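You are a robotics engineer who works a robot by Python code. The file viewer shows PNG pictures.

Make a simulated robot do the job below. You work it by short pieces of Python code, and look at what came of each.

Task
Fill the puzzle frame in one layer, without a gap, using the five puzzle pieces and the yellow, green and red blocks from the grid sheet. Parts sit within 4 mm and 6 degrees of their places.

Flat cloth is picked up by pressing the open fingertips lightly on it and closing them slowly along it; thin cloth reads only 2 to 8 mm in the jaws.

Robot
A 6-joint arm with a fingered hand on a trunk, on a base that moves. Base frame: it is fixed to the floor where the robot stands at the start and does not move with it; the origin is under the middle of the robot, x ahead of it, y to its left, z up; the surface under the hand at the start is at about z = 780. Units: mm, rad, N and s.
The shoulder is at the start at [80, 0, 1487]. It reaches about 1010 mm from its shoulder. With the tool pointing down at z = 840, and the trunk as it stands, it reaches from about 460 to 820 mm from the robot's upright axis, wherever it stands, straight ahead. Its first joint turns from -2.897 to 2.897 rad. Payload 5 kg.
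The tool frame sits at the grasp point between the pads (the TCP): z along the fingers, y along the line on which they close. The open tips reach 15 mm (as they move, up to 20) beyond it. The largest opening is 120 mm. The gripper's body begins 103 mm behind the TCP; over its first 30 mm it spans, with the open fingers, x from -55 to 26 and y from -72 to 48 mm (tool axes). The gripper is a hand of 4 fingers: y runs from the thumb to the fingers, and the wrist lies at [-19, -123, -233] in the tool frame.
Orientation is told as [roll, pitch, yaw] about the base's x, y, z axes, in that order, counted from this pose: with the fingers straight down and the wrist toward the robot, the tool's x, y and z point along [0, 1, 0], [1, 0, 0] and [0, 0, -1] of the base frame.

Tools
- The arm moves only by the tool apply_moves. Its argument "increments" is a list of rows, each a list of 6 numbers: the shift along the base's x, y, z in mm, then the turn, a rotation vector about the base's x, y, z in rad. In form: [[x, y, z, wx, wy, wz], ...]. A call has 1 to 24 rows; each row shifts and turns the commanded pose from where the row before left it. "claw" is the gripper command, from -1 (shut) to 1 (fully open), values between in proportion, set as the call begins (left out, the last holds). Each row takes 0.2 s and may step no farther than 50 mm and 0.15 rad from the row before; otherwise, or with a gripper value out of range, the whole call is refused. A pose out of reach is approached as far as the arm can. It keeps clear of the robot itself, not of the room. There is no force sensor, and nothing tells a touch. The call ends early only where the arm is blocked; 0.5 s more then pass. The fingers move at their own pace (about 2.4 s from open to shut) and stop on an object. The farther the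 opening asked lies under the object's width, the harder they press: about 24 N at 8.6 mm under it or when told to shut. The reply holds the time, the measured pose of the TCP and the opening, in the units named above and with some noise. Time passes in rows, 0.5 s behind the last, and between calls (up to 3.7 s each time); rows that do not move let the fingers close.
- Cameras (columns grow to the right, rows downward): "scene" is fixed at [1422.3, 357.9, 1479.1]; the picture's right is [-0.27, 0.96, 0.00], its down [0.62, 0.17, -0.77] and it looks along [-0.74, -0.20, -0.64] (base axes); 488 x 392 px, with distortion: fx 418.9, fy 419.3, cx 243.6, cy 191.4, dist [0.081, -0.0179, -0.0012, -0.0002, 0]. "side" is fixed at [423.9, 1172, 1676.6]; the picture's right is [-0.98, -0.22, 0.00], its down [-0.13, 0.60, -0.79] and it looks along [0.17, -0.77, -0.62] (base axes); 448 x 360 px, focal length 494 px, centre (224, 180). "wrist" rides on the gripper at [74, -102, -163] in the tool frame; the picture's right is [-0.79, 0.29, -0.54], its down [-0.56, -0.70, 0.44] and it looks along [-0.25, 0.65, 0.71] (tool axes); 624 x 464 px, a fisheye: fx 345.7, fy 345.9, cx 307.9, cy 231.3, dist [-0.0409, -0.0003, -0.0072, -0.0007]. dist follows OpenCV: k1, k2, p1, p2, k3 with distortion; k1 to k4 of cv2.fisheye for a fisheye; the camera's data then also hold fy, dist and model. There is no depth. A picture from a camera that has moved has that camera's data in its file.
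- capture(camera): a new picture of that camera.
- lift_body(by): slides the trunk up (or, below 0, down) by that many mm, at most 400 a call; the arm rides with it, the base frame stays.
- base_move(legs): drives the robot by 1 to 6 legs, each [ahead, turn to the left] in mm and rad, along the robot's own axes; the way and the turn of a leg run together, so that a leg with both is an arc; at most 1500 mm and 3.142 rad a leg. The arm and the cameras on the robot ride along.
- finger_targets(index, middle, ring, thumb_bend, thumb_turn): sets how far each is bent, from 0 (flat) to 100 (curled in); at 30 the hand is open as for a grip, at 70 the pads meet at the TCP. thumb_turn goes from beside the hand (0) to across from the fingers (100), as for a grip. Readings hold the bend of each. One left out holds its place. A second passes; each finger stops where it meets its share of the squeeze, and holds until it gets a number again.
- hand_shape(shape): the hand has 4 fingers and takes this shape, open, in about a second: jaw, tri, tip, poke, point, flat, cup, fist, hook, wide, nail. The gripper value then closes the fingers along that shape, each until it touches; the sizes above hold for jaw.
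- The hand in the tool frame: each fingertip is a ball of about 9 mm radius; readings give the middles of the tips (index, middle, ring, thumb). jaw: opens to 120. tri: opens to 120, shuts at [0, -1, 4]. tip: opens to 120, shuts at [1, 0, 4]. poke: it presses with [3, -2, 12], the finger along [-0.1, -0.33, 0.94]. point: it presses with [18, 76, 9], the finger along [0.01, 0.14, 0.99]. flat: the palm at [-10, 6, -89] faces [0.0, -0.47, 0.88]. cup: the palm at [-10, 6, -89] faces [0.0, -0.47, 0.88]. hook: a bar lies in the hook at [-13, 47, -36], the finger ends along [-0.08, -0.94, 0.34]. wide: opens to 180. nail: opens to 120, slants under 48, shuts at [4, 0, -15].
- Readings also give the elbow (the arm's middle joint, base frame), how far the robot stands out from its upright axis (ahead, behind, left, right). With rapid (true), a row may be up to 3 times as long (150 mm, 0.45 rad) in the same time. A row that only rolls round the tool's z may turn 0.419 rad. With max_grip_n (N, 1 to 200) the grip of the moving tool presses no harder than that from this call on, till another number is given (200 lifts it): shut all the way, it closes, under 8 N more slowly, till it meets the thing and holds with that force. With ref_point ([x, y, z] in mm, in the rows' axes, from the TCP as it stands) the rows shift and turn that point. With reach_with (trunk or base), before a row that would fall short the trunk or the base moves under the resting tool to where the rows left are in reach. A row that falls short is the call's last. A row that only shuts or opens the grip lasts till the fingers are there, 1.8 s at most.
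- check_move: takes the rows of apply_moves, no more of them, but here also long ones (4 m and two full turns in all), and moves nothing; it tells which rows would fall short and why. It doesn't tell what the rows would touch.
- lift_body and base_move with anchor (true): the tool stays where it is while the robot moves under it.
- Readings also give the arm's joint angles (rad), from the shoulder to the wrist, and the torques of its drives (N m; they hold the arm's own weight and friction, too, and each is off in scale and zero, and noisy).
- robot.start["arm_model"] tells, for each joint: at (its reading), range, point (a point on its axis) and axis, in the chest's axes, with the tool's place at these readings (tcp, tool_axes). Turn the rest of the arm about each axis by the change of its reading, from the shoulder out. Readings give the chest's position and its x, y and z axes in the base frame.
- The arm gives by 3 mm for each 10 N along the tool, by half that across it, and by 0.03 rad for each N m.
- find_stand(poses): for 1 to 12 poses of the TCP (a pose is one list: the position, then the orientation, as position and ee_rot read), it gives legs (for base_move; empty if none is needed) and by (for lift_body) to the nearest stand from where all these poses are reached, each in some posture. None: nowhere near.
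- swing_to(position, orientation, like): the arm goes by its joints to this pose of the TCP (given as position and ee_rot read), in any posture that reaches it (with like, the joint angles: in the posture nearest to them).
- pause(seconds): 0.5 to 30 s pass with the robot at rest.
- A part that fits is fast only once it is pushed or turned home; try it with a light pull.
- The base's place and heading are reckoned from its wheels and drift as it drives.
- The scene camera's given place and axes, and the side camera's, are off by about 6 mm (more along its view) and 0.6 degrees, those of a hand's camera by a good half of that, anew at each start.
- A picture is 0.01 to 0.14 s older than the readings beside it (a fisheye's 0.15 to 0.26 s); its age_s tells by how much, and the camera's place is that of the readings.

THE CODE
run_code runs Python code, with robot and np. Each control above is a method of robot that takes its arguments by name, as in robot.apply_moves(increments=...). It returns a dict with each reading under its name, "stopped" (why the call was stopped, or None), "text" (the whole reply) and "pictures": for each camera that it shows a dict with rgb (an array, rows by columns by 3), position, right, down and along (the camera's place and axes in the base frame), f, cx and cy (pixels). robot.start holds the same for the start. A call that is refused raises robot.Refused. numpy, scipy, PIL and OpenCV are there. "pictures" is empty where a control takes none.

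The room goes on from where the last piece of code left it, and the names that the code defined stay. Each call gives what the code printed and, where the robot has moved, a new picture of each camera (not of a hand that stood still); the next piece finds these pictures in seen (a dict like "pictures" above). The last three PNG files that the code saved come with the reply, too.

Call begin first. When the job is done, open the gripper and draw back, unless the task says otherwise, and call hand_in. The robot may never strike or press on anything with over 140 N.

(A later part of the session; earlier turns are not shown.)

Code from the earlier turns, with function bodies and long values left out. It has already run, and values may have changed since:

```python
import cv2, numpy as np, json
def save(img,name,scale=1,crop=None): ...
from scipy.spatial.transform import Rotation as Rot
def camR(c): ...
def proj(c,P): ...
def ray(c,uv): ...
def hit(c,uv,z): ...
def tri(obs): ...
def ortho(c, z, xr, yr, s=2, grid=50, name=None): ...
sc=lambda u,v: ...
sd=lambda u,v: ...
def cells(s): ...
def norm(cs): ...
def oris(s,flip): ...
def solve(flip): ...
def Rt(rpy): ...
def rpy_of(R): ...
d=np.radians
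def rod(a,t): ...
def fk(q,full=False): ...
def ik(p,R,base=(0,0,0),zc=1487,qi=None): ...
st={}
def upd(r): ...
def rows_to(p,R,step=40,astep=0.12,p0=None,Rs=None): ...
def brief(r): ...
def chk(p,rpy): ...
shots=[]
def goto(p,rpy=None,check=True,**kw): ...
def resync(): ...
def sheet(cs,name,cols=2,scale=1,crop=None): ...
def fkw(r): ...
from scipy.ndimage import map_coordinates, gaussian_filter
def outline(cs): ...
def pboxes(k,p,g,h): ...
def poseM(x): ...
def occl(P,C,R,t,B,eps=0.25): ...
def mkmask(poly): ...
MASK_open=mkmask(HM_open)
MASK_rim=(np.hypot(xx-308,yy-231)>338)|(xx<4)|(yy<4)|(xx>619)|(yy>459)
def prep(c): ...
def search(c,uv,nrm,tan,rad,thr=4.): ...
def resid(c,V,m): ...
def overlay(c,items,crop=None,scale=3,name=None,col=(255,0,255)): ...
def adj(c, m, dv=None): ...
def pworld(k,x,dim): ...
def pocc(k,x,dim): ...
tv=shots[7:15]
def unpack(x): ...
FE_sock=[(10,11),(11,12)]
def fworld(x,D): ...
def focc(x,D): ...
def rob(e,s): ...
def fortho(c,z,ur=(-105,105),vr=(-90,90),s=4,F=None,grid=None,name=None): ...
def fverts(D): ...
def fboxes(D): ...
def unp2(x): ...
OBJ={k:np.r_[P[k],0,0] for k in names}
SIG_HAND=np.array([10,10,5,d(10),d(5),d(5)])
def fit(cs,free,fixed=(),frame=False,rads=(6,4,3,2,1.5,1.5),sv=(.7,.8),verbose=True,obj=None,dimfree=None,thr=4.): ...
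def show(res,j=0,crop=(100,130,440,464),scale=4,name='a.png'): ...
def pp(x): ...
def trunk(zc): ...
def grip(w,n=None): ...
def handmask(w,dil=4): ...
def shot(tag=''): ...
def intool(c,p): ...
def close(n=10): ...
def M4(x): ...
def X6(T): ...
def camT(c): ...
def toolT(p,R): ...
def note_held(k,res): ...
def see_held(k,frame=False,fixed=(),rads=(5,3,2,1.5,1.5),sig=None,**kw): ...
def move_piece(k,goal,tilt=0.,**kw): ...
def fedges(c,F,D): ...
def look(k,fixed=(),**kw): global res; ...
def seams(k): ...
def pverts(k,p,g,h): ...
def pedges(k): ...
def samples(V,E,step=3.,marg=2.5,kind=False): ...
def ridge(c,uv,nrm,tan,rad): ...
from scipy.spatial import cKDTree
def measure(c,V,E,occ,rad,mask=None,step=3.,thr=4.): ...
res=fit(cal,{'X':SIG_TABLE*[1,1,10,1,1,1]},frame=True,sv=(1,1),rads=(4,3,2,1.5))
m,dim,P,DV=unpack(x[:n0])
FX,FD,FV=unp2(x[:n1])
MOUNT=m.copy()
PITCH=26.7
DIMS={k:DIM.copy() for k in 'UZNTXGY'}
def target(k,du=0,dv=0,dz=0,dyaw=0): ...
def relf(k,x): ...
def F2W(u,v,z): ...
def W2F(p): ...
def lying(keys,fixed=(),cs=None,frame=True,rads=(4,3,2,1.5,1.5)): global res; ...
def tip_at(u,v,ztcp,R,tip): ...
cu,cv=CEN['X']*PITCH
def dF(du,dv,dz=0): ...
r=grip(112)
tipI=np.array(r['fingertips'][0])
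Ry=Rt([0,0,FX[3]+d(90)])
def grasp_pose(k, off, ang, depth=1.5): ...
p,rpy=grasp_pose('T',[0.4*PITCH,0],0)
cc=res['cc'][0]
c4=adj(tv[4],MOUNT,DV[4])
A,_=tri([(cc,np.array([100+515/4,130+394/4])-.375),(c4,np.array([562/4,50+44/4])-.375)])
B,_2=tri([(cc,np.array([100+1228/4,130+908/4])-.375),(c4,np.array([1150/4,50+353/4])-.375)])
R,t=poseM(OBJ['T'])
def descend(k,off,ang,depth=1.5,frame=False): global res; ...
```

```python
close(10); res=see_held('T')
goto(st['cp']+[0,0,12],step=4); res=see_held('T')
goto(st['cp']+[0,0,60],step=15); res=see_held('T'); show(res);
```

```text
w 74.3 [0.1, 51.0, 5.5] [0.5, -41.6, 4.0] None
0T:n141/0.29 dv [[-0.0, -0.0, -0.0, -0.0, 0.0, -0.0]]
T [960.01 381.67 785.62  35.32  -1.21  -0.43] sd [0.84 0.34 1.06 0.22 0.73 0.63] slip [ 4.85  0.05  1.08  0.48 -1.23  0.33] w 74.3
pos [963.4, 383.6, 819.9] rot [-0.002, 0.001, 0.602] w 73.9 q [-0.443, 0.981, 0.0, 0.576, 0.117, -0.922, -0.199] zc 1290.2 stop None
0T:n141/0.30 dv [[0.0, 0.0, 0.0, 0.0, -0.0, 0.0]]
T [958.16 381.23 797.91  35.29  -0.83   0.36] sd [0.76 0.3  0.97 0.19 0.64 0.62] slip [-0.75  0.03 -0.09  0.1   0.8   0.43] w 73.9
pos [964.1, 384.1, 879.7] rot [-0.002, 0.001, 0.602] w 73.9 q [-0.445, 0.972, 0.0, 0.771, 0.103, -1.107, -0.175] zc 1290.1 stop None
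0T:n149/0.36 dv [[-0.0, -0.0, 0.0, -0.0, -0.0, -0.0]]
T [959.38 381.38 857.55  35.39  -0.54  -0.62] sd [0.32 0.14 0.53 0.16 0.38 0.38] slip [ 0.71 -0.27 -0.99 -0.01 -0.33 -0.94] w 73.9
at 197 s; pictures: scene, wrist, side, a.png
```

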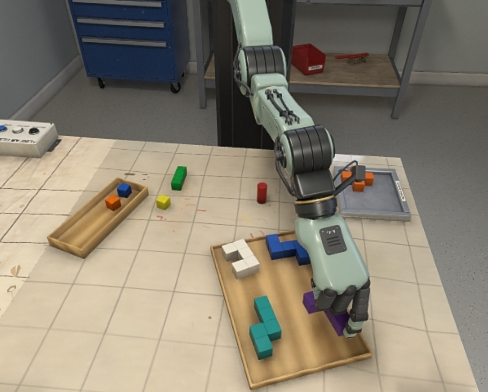

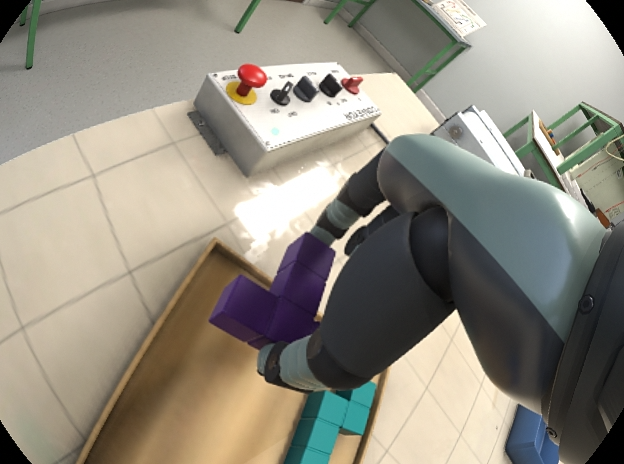

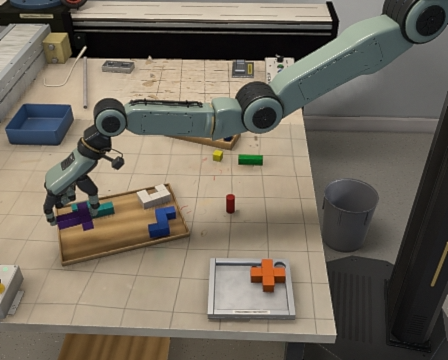

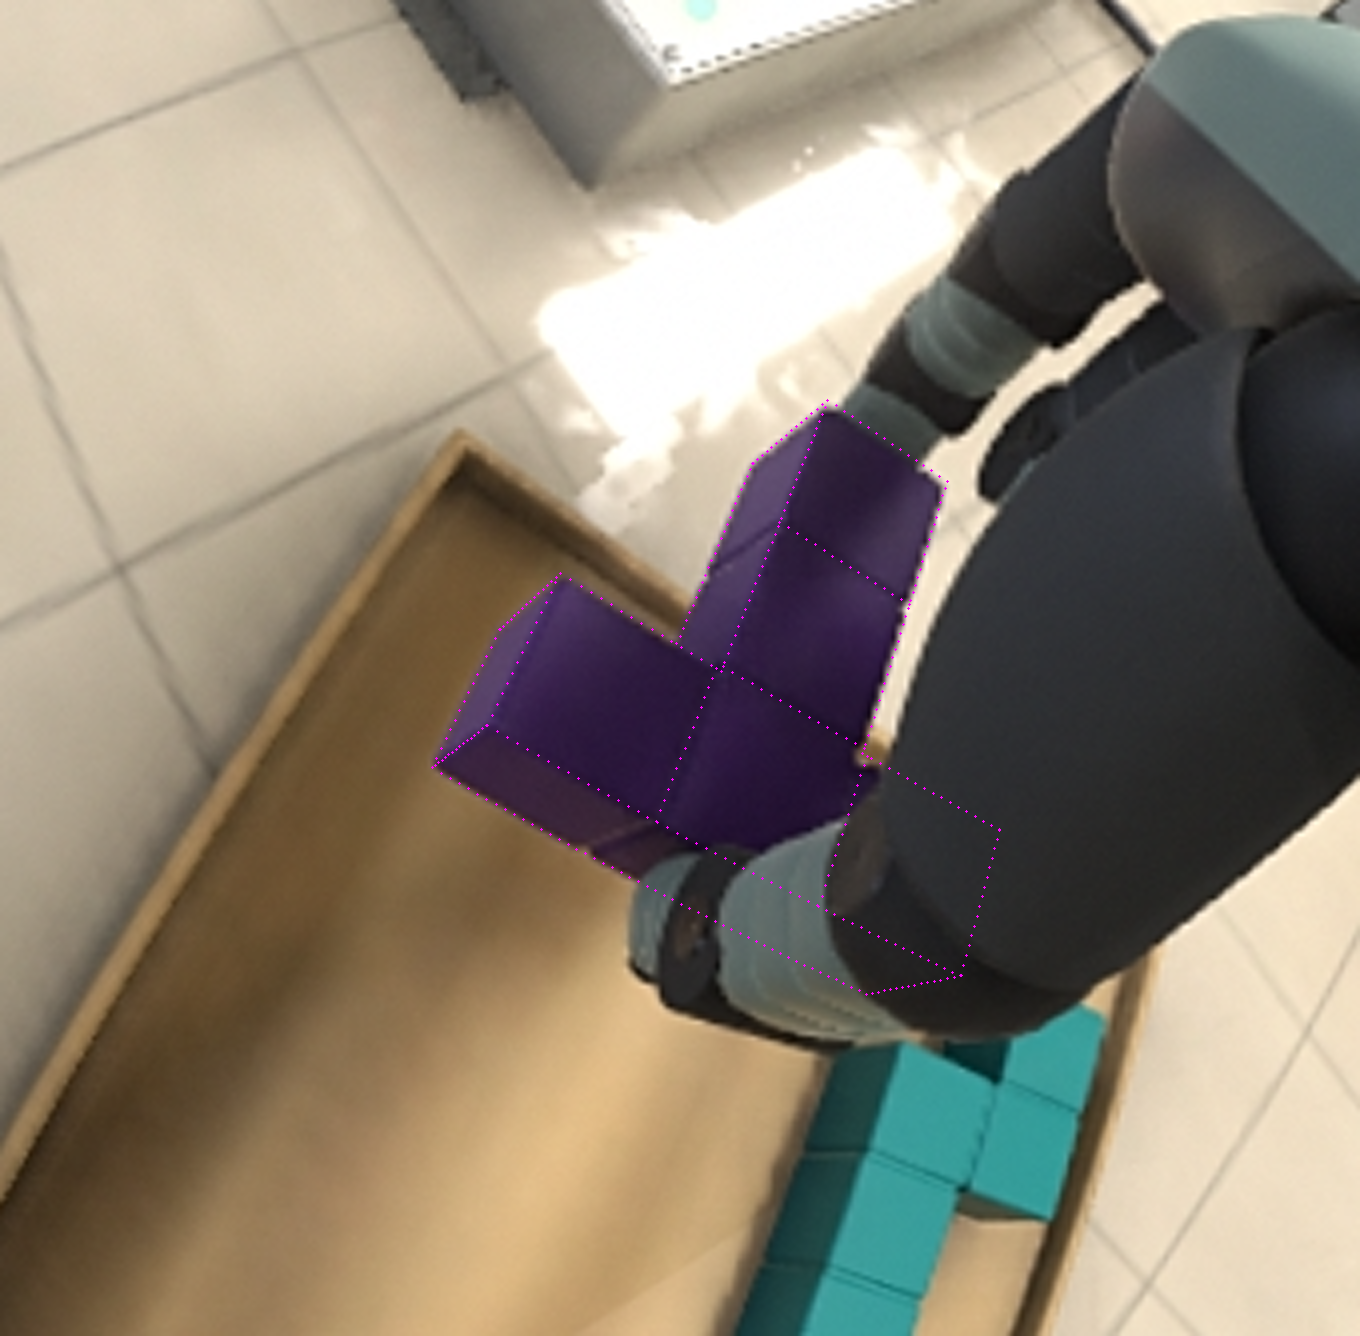

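```python
def tipimg(c,i=0):
    cc=adj(c,MOUNT); Tc=camT(c)
    # nominal camera->tool from the mean of all shots
    Tt=Tc@np.linalg.inv(TCN); p=Tt[:3,:3]@np.array(c['rd']['fingertips'][i])+Tt[:3,3]; uv=proj(cc,p); rr=345.7*9/np.linalg.norm(p-cc['position'])
    x0,y0=int(uv[0])-25,int(uv[1])-25; im=cv2.resize(c['rgb'][y0:y0+50,x0:x0+50],None,fx=8,fy=8,interpolation=cv2.INTER_CUBIC)
    cv2.circle(im,tuple(int(v) for v in (uv-[x0,y0]+.5)*8),int(rr*8),(255,0,255),1); return im
Ts=[np.linalg.inv(toolT(c['tp'],c['tR']))@camT(c) for c in shots]
TCN=np.eye(4); TCN[:3,3]=np.mean([T[:3,3] for T in Ts],0); TCN[:3,:3]=Rot.from_matrix([T[:3,:3] for T in Ts]).mean().as_matrix(); print(TCN)
L=[c for c in shots if c['tag'] in('look','cal','hoverX')]
sheet([tipimg(c) for c in [L[0],L[1],L[3],L[5],L[10],L[11],L[-4],L[-3]]],'a.png',4)
```

```text
[[  -0.789   -0.56    -0.252   74.359]
 [   0.289   -0.7      0.653 -101.818]
 [  -0.542    0.442    0.714 -162.927]
 [   0.       0.       0.       1.   ]]
at 197 s; pictures: a.png
```

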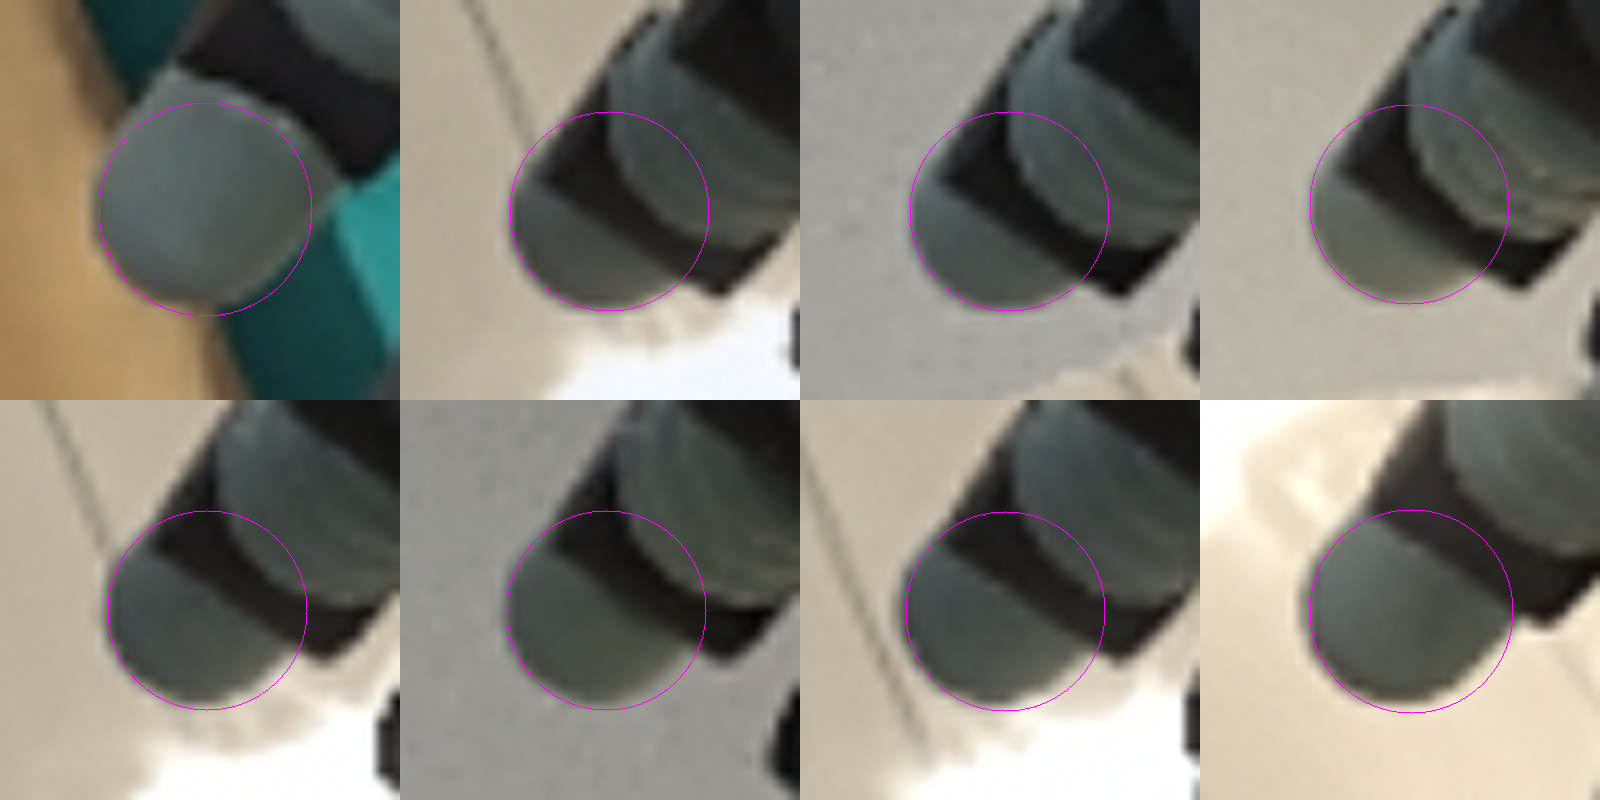

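```python
goto([780,330,910],[0,0,d(25)]); trunk(1455); res=see_held('T')
move_piece('T',target('T',dz=60)); e=look('T',fixed='X')
move_piece('T',target('T',du=-.4,dv=.3,dz=32),step=10); e=look('T',fixed='X'); show(res,crop=(100,120,460,464));
```

```text
pos [777.1, 331.1, 910.8] rot [0.001, -0.002, 0.431] w 73.5 q [-0.546, 0.485, 0.0, 1.803, -0.07, -1.644, 0.087] zc 1290.2 stop None
trunk [161.3, -1.1, 1456.1] None [-2.6  0.7  0.9]
0T:n153/0.38 dv [[0.0, -0.0, 0.0, -0.0, -0.0, -0.0]]
T [771.57 330.3  887.45  24.95  -0.22  -0.55] sd [0.33 0.12 0.52 0.15 0.33 0.4 ] slip [-0.09  0.76 -0.08 -0.72  0.22 -0.03] w 73.6
pos [476.5, 454.3, 869.7] rot [0.002, -0.003, 0.202] w 73.5 q [-1.295, 0.124, 0.0, 1.695, -0.569, -1.496, 1.045] zc 1456.2 stop None
0T:n152/0.39 0F:n227/0.44 dv [[0.3, -0.7, -0.2, 1.1, -1.1, -1.4]]
T [469.73 452.37 847.38  12.64  -1.13   0.09] sd [0.4  0.19 0.62 0.18 0.4  0.47] slip [-0.24 -0.94  0.38  1.05 -0.63  0.63] w 73.5
   REL T [-1.03 -1.42 59.72  1.01 -1.09  0.32]
pos [477.5, 454.7, 842.3] rot [0.001, 0.003, 0.183] w 73.5 q [-1.295, 0.126, 0.0, 1.614, -0.574, -1.443, 1.1] zc 1456.2 stop None
0T:n150/0.35 0F:n207/0.41 dv [[0.7, -0.6, -0.7, 1.5, -1.3, -1.7]]
T [470.42 454.28 820.64  10.74  -0.81   0.56] sd [0.5  0.18 0.68 0.18 0.42 0.53] slip [-0.32  0.86  0.44 -0.76  0.38  0.43] w 73.5
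   REL T [ 0.03  0.32 32.98 -0.89 -0.68  0.72]
at 207 s; pictures: scene, wrist, side, a.png
```

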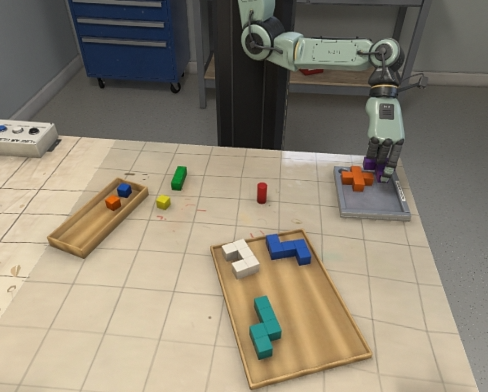

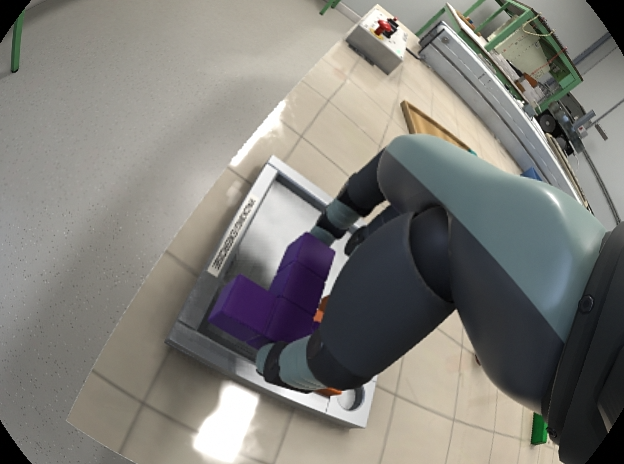

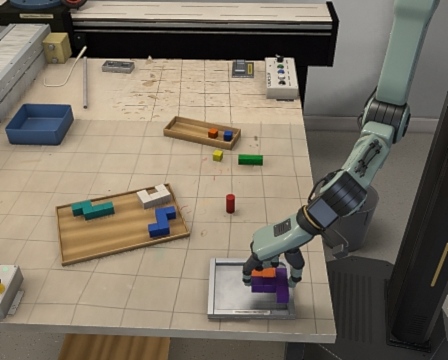

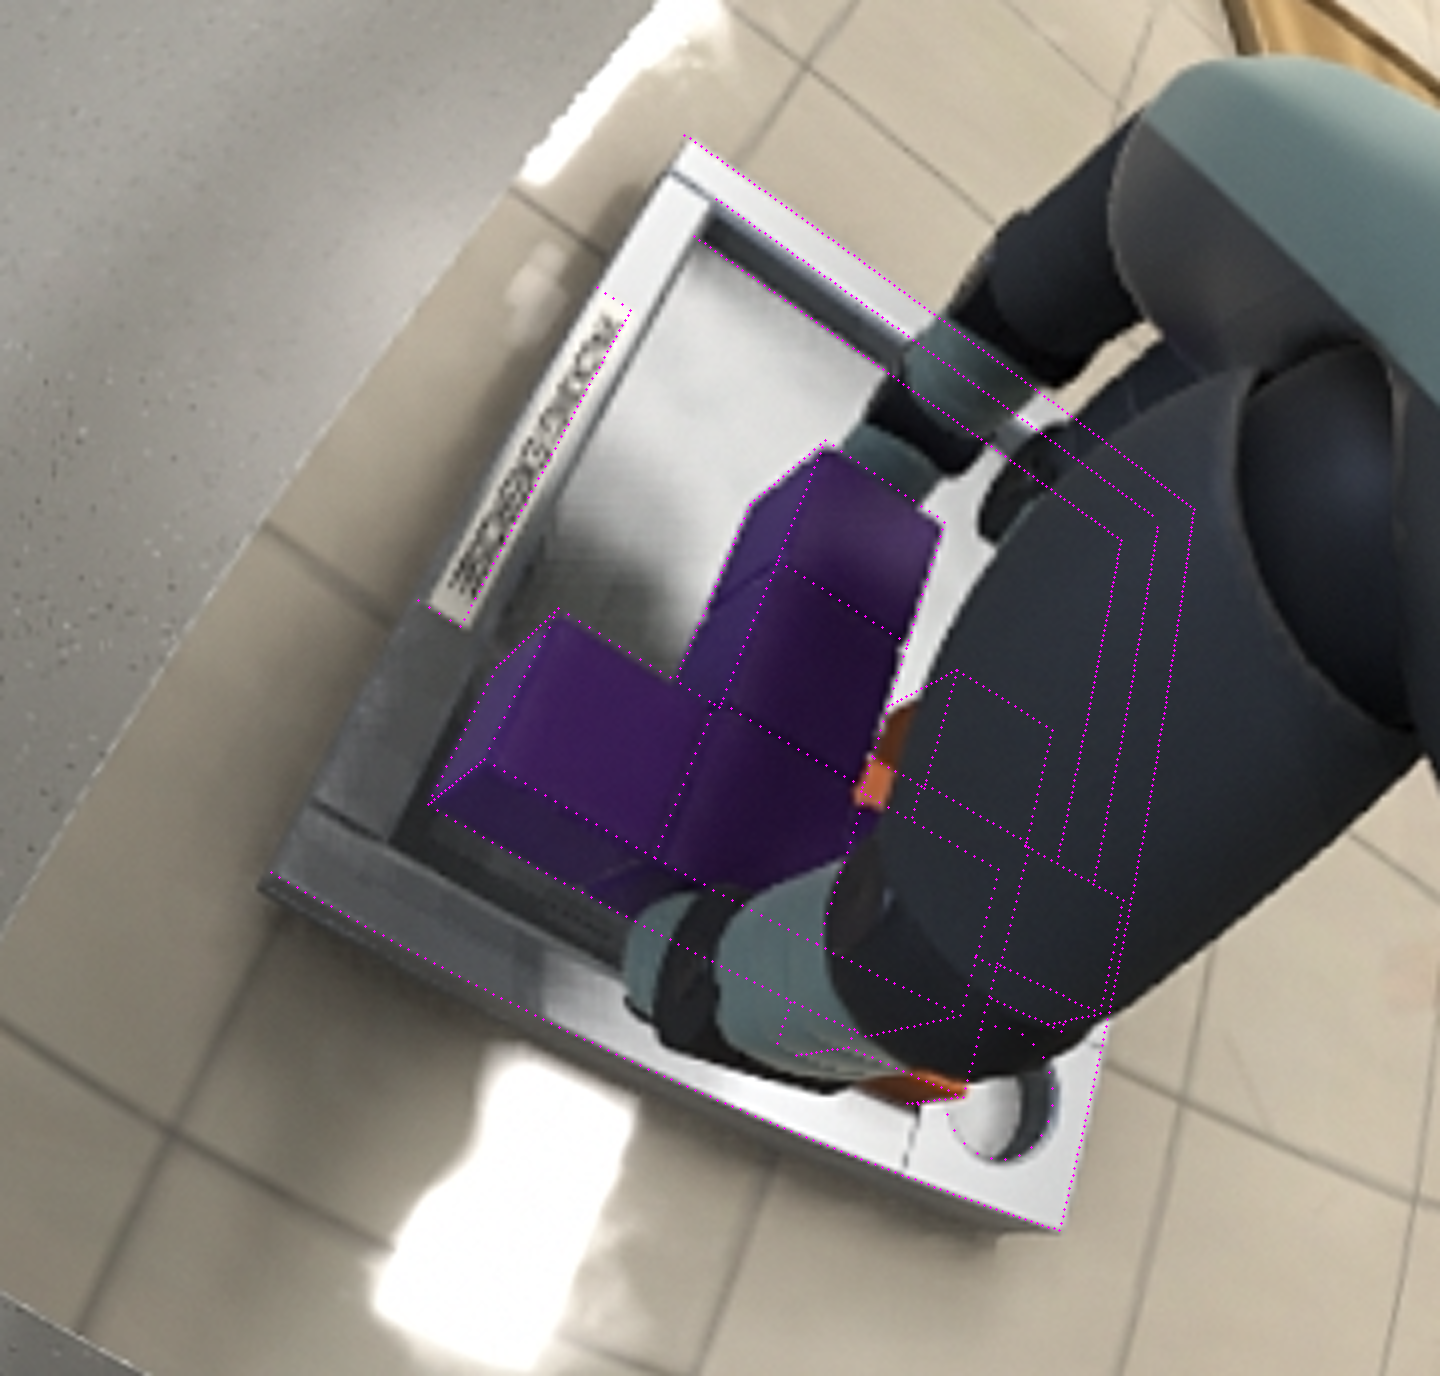

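```python
H=[s for s in shots if s['tag']=='heldT'][-4:]
sheet([s['rgb'][220:360,195:345] for s in H],'b.png',2,5)
cc=res['cc'][0]; fortho(cc,0,s=6,grid=10,name='a.png');
```

```text
at 207 s; pictures: b.png, a.png
```

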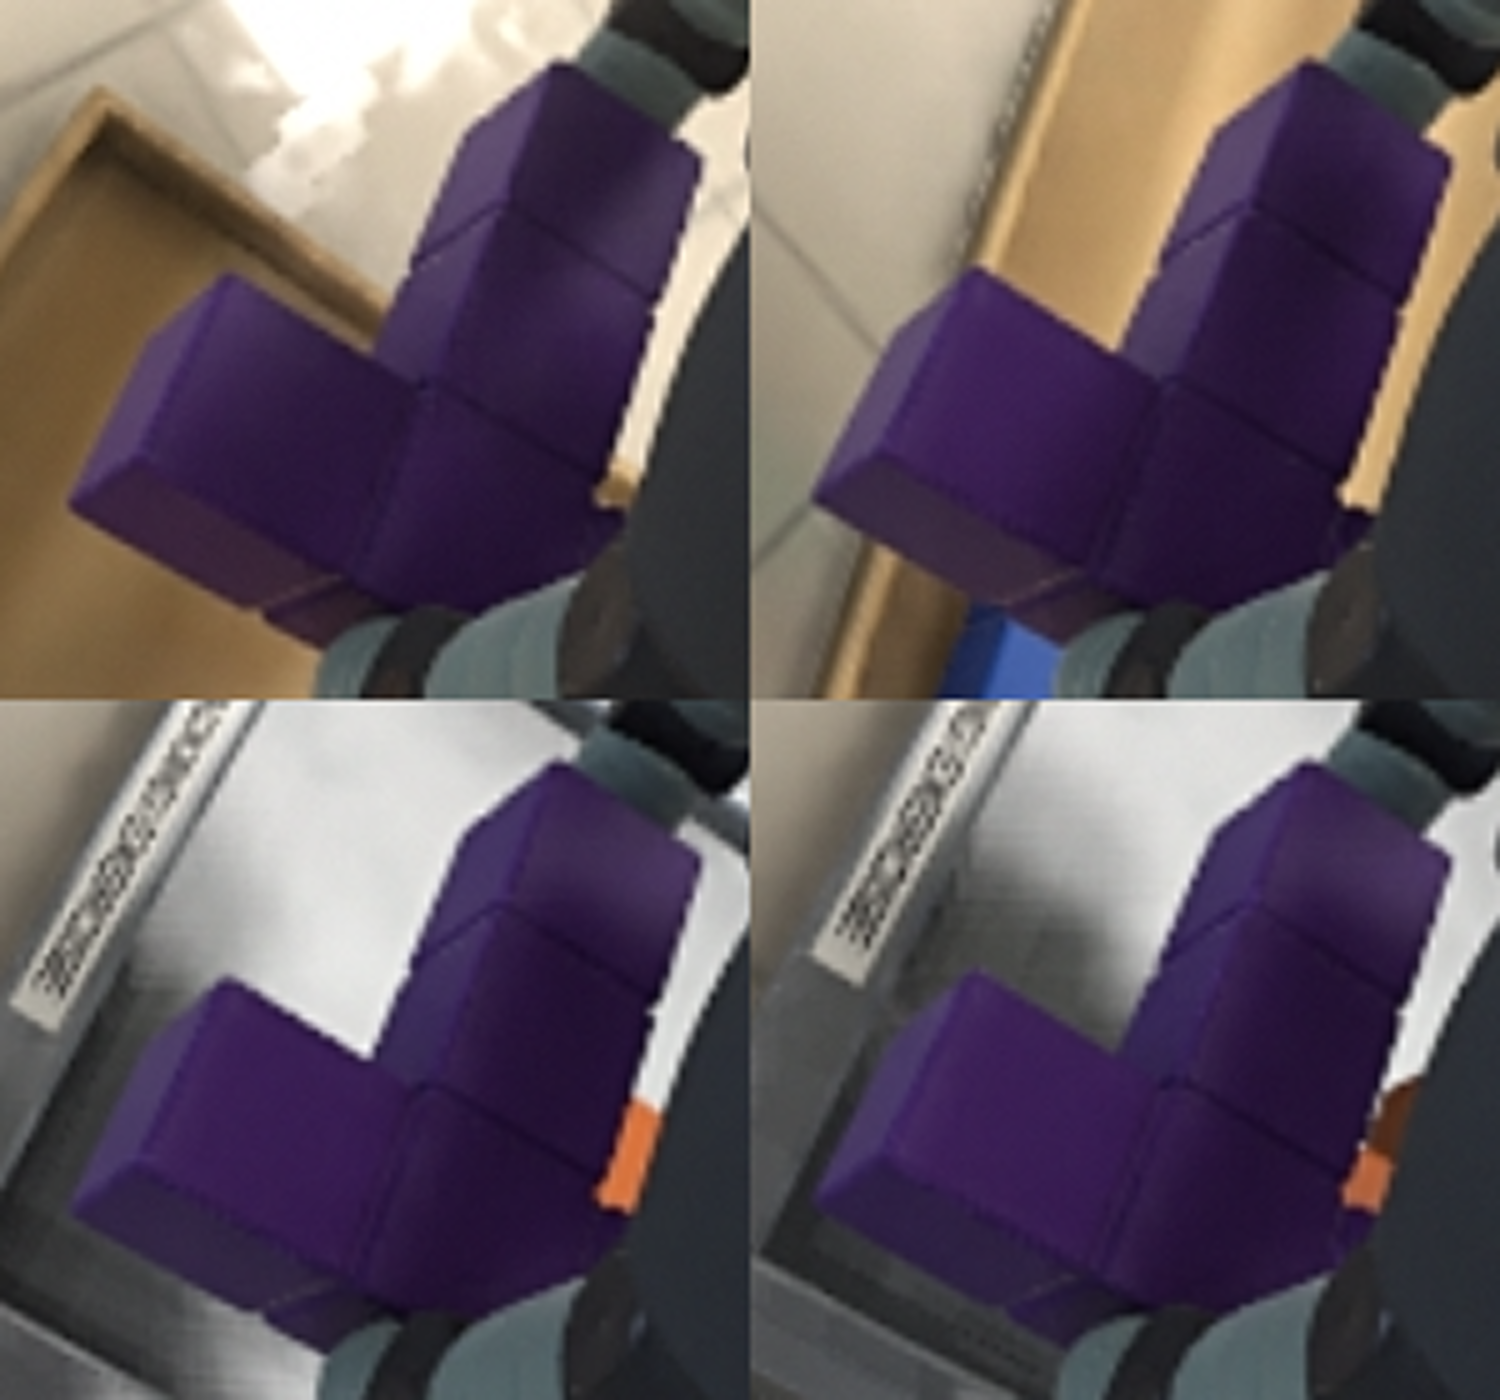

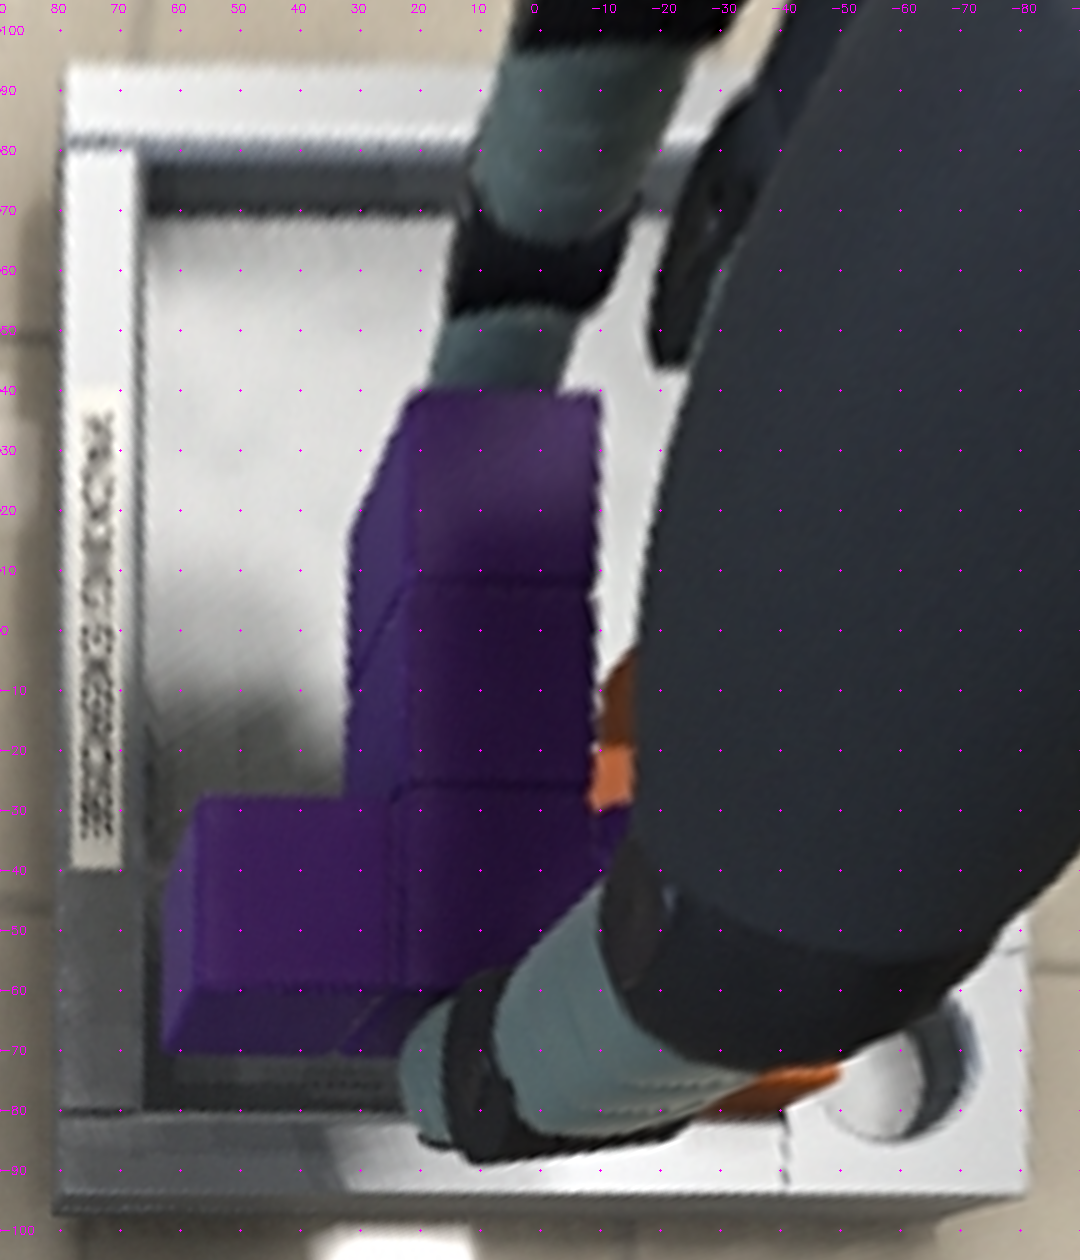

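```python
_fverts=fverts
def fverts(D):
    Lo,Wo,Li,Wi,dep,su,sv=D[:7]; ch=2.0
    V=[(Li,Wi,-ch),(Li,-Wi,-ch),(su,-Wi,-ch),(-Li,sv,-ch),(-Li,Wi,-ch), #51..55
       (Li+.6,Wi+1,-.6),(Li+.6,Wo,-.6),(Li+.6,-Wi-1,-.6),(Li+.6,-Wo,-.6),(-Li-.6,Wi+1,-.6),(-Li-.6,Wo,-.6), #56..61
       (su,-Wi-1,0),(su,-Wo,0),(-Li-1,sv,0),(-Lo,sv,0), #62..65
       (Lo,Wo,-18.3),(Lo,-Wo,-18.3),(-Lo,-Wo,-18.3),(-Lo,Wo,-18.3)] #66..69
    return np.r_[_fverts(D),V]
def fedges(c,F,D):
    R,t=poseM(F); C=(c['position']-t)@R; E=[(37,38,'p'),(38,39),(40,37)]+FE_sock+[(62,63,'s'),(64,65,'s')]; k=0.12*C[2]
    if not(D[0]+3<C[0]<D[0]+k): E+=[(0,1)]
    if not(D[1]+3<-C[1]<D[1]+k): E+=[(1,2)]
    if not(D[0]+3<-C[0]<D[0]+k): E+=[(2,3)]
    if not(D[1]+3<C[1]<D[1]+k): E+=[(3,41),(42,0)]
    if C[0]<D[2]-k: E+=[(4,5),(43,44)]
    if C[1]>-D[3]+k: E+=[(5,6),(45,46)]
    if C[0]>-D[2]+k: E+=[(8,9)]
    if C[1]<D[3]-k: E+=[(9,4)]
    if C[0]>D[2]: E+=[(51,52)]
    if C[1]<-D[3]: E+=[(52,53)]
    if C[0]<-D[2]: E+=[(54,55)]
    if C[1]>D[3]: E+=[(55,51)]
    return E
def fboxes(D):
    Lo,Wo,Li,Wi,dep,su,sv=D[:7]; z=-dep-6
    return np.array([([Li,-Wo,z],[Lo,Wo,-2]),([-Lo,-Wo,z],[-Li,Wo,-2]),([-Lo,Wi,z],[Lo,Wo,-2]),([-Lo,-Wo,z],[Lo,-Wi,-2]),([-Lo,-Wo,z],[su,sv,0])],float)
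def samples(V,E,step=3.,marg=2.5,kind=False):
    I=[]
    for e in E:
        a,b=e[:2]; s=0 if len(e)==2 else {'s':1,'p':2}[e[2]]; L=np.linalg.norm(V[a]-V[b])
        if L<6: I.append((a,b,.5,s)); continue
        n=max(1,int((L-2*marg)/step))
        for t in np.linspace(marg/L,1-marg/L,n): I.append((a,b,t,s))
    I=np.array(I,float); r=(I[:,0].astype(int),I[:,1].astype(int),I[:,2:3])
    return r+(I[:,3].astype(int),) if kind else r
def search(c,uv,nrm,tan,rad,thr=4.,pol=None):
    im=prep(c); s=np.arange(-rad-1,rad+1.01,0.25); prof=0
    for o in (-1,0,1):
        Q=uv[:,None]+nrm[:,None]*s[None,:,None]+tan[:,None]*o
        prof=prof+np.stack([map_coordinates(im[...,ch],[Q[...,1],Q[...,0]],order=1,mode='nearest') for ch in range(3)],-1)/3
    G=prof[:,4:]-prof[:,:-4]; g=np.linalg.norm(G,axis=-1); s=s[2:-2]
    if pol is not None: g=np.where((pol[:,None]!=0)&(pol[:,None]*G[...,0]<0),0,g)
    pk=np.zeros_like(g,bool); pk[:,1:-1]=(g[:,1:-1]>=g[:,:-2])&(g[:,1:-1]>g[:,2:])
    sc_=np.where(pk,g*np.exp(-0.5*(s/(0.8*rad))**2),0); i=np.clip(sc_.argmax(1),2,len(s)-3); n=np.arange(len(i))
    W=np.stack([g[n,i+j] for j in (-2,-1,0,1,2)],1); a=W@np.array([2,-1,-2,-1,2])/14; b=W@np.array([-2,-1,0,1,2])/10
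    off=s[i]+0.25*np.clip(-b/(2*np.minimum(a,-1e-6)),-2,2)
    return off,g[n,i],(g[n,i]>thr)&(sc_.max(1)>0)
def measure(c,V,E,occ,rad,mask=None,step=3.,thr=4.):
    a,b,t,kd=samples(V,E,step,kind=True); P=V[a]*(1-t)+V[b]*t; ok=np.ones(len(P),bool); isF=len(V)==70
    for R,tt,B in occ: ok&=~occl(P,c['position'],R,tt,B)
    uv=proj(c,P); D=V[b]-V[a]; D/=np.linalg.norm(D,axis=1)[:,None]; tan=proj(c,P+D*.5)-uv; ln=np.linalg.norm(tan,axis=1); tan/=np.maximum(ln,1e-9)[:,None]
    H,W=c['rgb'].shape[:2]
    ok&=(uv[:,0]>3)&(uv[:,0]<W-4)&(uv[:,1]>3)&(uv[:,1]<H-4)
    if c.get('model')=='fisheye':
        ok&=ln>0.15
        m=MASK_rim|(c.get('mask',MASK_open) if mask is None else mask); ii=np.clip(np.round(uv).astype(int),0,[W-1,H-1]); ok&=~m[ii[:,1],ii[:,0]]
    if isF:
        nn=np.cross(D,P-c['position']); nn/=np.linalg.norm(nn,axis=1)[:,None]
        for R,tt,B in occ[:-1]:
            for sgn in (-2,2): ok&=~occl(P+sgn*nn,c['position'],R,tt,B)
    if ok.sum()==0: return None
    a,b,t,uv,tan,kd,P=a[ok],b[ok],t[ok],uv[ok],tan[ok],kd[ok],P[ok]; nrm=np.c_[-tan[:,1],tan[:,0]]; sm=kd==1; pol=None
    if (kd==2).any(): pol=np.where(kd==2,np.sign(((proj(c,P+dF(0,1))-uv)*nrm).sum(1)),0)
    off,g,good=search(c,uv,nrm,tan,rad,thr,pol)
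    if sm.any(): off[sm],g[sm],good[sm]=ridge(c,uv[sm],nrm[sm],tan[sm],rad)
    w=np.clip(g/25,0.25,1); w[sm]=np.clip(w[sm],.25,1 if isF else .6)
    if not isF and c.get('model')=='fisheye':
        eid=a*100+b
        for i,j in cKDTree(uv).query_pairs(3.2):
            if eid[i]!=eid[j] and abs(tan[i]@tan[j])>.85: good[i]=good[j]=False
    if good.sum()==0: return None
    return dict(a=a[good],b=b[good],t=t[good],uv=(uv+nrm*off[:,None])[good],n=nrm[good],w=w[good])
c=H[-1]; res=fit([c],{'T':SIG_HAND},fixed='X',frame=True,sv=(1,1),rads=(4,3,2,1.5,1.5)); print(relf('T',res['o']['T'])); OBJ['T']=res['o']['T']
fortho(res['cc'][0],0,s=6,grid=10,name='a.png');
```

```text
0T:n150/0.35 0F:n279/0.35 dv [[0.2, 0.7, 0.1, 0.3, -0.1, -0.1]]
[-0.32   1.71  33.666 -0.797 -0.735  0.794]
at 207 s; pictures: a.png
```

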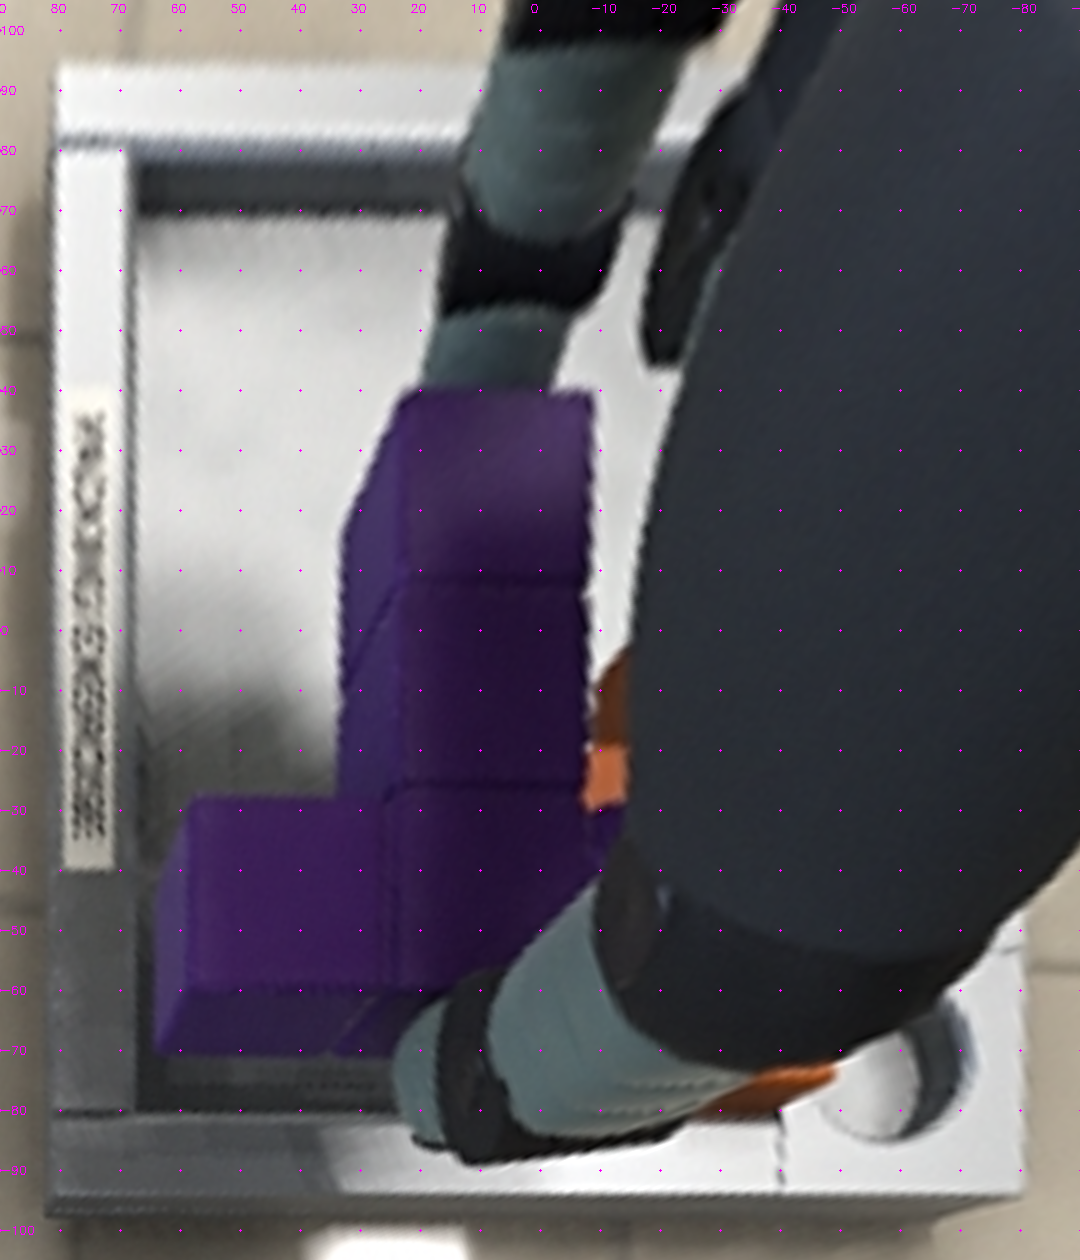

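```python
def step_to(k,du,dv,dz,fixed=(),yg=0.7,lg=1.0,dyaw=0,step=3,tilt=0.):
    e=relf(k,OBJ[k]); g=target(k,e[0]+lg*(du-e[0]),e[1]+lg*(dv-e[1]),dz); g[3]=OBJ[k][3]-d(e[3]-dyaw)*yg
    move_piece(k,g,step=step,quiet=True,tilt=tilt); e=look(k,fixed,rads=(4,3,2,1.5,1.5)); r=st['r']
    print('   tcp',r['position'],'lag',(st['p']-st['cp']).round(1),'tq',r['joint torques']); return e
e=step_to('T',-.5,.2,28,'X'); e=step_to('T',-.5,.2,27,'X')
if abs(e[0]+.5)<.8 and abs(e[1]-.2)<.9: e=step_to('T',-.5,.2,20,'X')
```

```text
0T:n148/0.35 0F:n275/0.28 dv [[1.6, -0.4, 0.4, 0.2, -0.4, -1.6]]
T [469.86 453.9  815.62  11.5   -0.79   0.64] sd [0.46 0.17 0.65 0.18 0.45 0.51] slip [ 0.01 -0.07 -0.01  0.05 -0.02 -0.02] w 73.5
   REL T [-0.6   0.06 27.96 -0.13 -0.64  0.79]
   tcp [477.4, 454.5, 838.0] lag [0.8 1.2 0.3] tq [-0.24, 12.76, -0.34, 10.13, -1.03, 0.64, 0.17]
0T:n147/0.36 0F:n272/0.27 dv [[0.4, 0.5, 0.8, 0.4, -0.5, -0.5]]
T [470.21 453.94 814.3   11.76  -1.14   0.34] sd [0.49 0.17 0.67 0.19 0.45 0.53] slip [ 0.2  -0.37 -0.2   0.34 -0.37 -0.25] w 73.5
   REL T [-0.25  0.02 26.64  0.13 -1.04  0.56]
   tcp [477.9, 453.5, 836.2] lag [ 1.2  0.1 -0.6] tq [-0.16, 11.84, 0.08, 9.85, -0.87, 0.72, 0.06]
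0T:n145/0.32 0F:n273/0.28 dv [[0.4, 1.0, -1.3, 0.3, 0.1, -0.1]]
T [470.24 453.43 808.07  11.82  -1.04   0.58] sd [0.54 0.19 0.72 0.2  0.52 0.54] slip [-0.22  0.06  0.28  0.06  0.08  0.18] w 73.5
   REL T [-0.32 -0.48 20.41  0.19 -0.9   0.78]
   tcp [475.9, 453.1, 829.2] lag [-0.5 -0.4 -0.9] tq [-0.74, 12.44, -0.15, 10.08, -0.91, 0.57, 0.11]
at 211 s; pictures: scene, wrist, side
```

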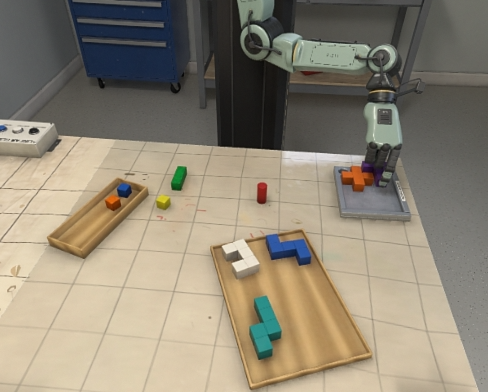

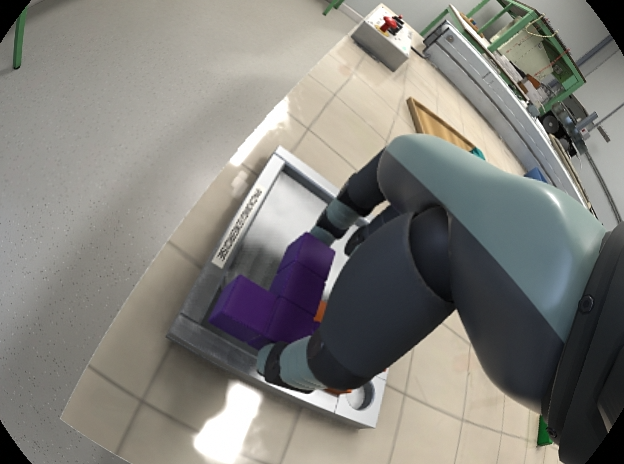

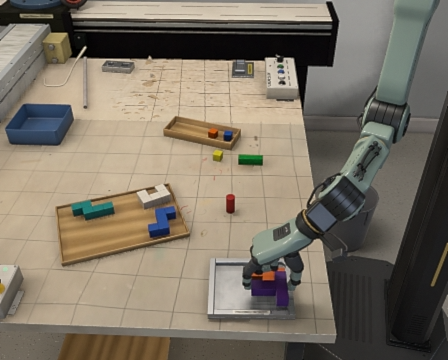

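```python
e=step_to('T',-.2,0,13,'X'); e=step_to('T',-.2,0,8.5,'X'); e=step_to('T',-.2,0,6,'X'); show(res,crop=(100,120,460,464));
```

```text
0T:n139/0.30 0X:n11/0.30 0F:n230/0.26 dv [[-0.9, 0.7, 0.2, 0.2, 0.1, -0.2]]
T [470.34 454.25 799.96  12.07  -1.63   0.13] sd [0.5  0.22 0.68 0.21 0.55 0.49] slip [ 0.36 -0.41 -0.38  0.2  -0.56 -0.21] w 73.5
   REL T [-0.06  0.3  12.31  0.44 -1.57  0.45]
   tcp [478.1, 453.0, 822.3] lag [ 1.6 -1.  -0.4] tq [-0.5, 11.86, 0.25, 10.05, -0.99, 0.65, 0.04]
0T:n130/0.28 0X:n14/0.32 0F:n241/0.29 dv [[-0.1, -0.0, -0.6, 0.2, -0.1, -0.4]]
T [466.47 453.73 800.8   11.62  -2.63   2.75] sd [0.43 0.22 0.6  0.19 0.54 0.43] slip [-3.92  1.07  4.76  0.09 -0.45  2.75] w 73.5
   REL T [-3.95  0.57 13.15 -0.01 -2.02  3.22]
   tcp [477.2, 454.5, 817.9] lag [ 0.8  0.8 -1. ] tq [-0.12, 12.66, 0.2, 9.84, -0.92, 0.64, 0.1]
0T:n135/0.41 0X:n18/1.01 0F:n237/0.32 dv [[-0.7, -0.1, -0.9, 0.2, 0.5, -1.9]]
T [464.3  456.2  803.78  10.69  -3.75   6.1 ] sd [0.38 0.17 0.57 0.18 0.5  0.42] slip [-5.81  2.46  6.38 -0.91 -0.66  3.07] w 73.5
   REL T [-5.58  3.43 16.12 -0.93 -2.44  6.73]
   tcp [480.4, 454.8, 813.7] lag [0.2 0.9 1.9] tq [0.27, 10.91, -0.08, 7.78, -0.92, 0.23, -0.01]
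at 215 s; pictures: scene, wrist, side, a.png
```

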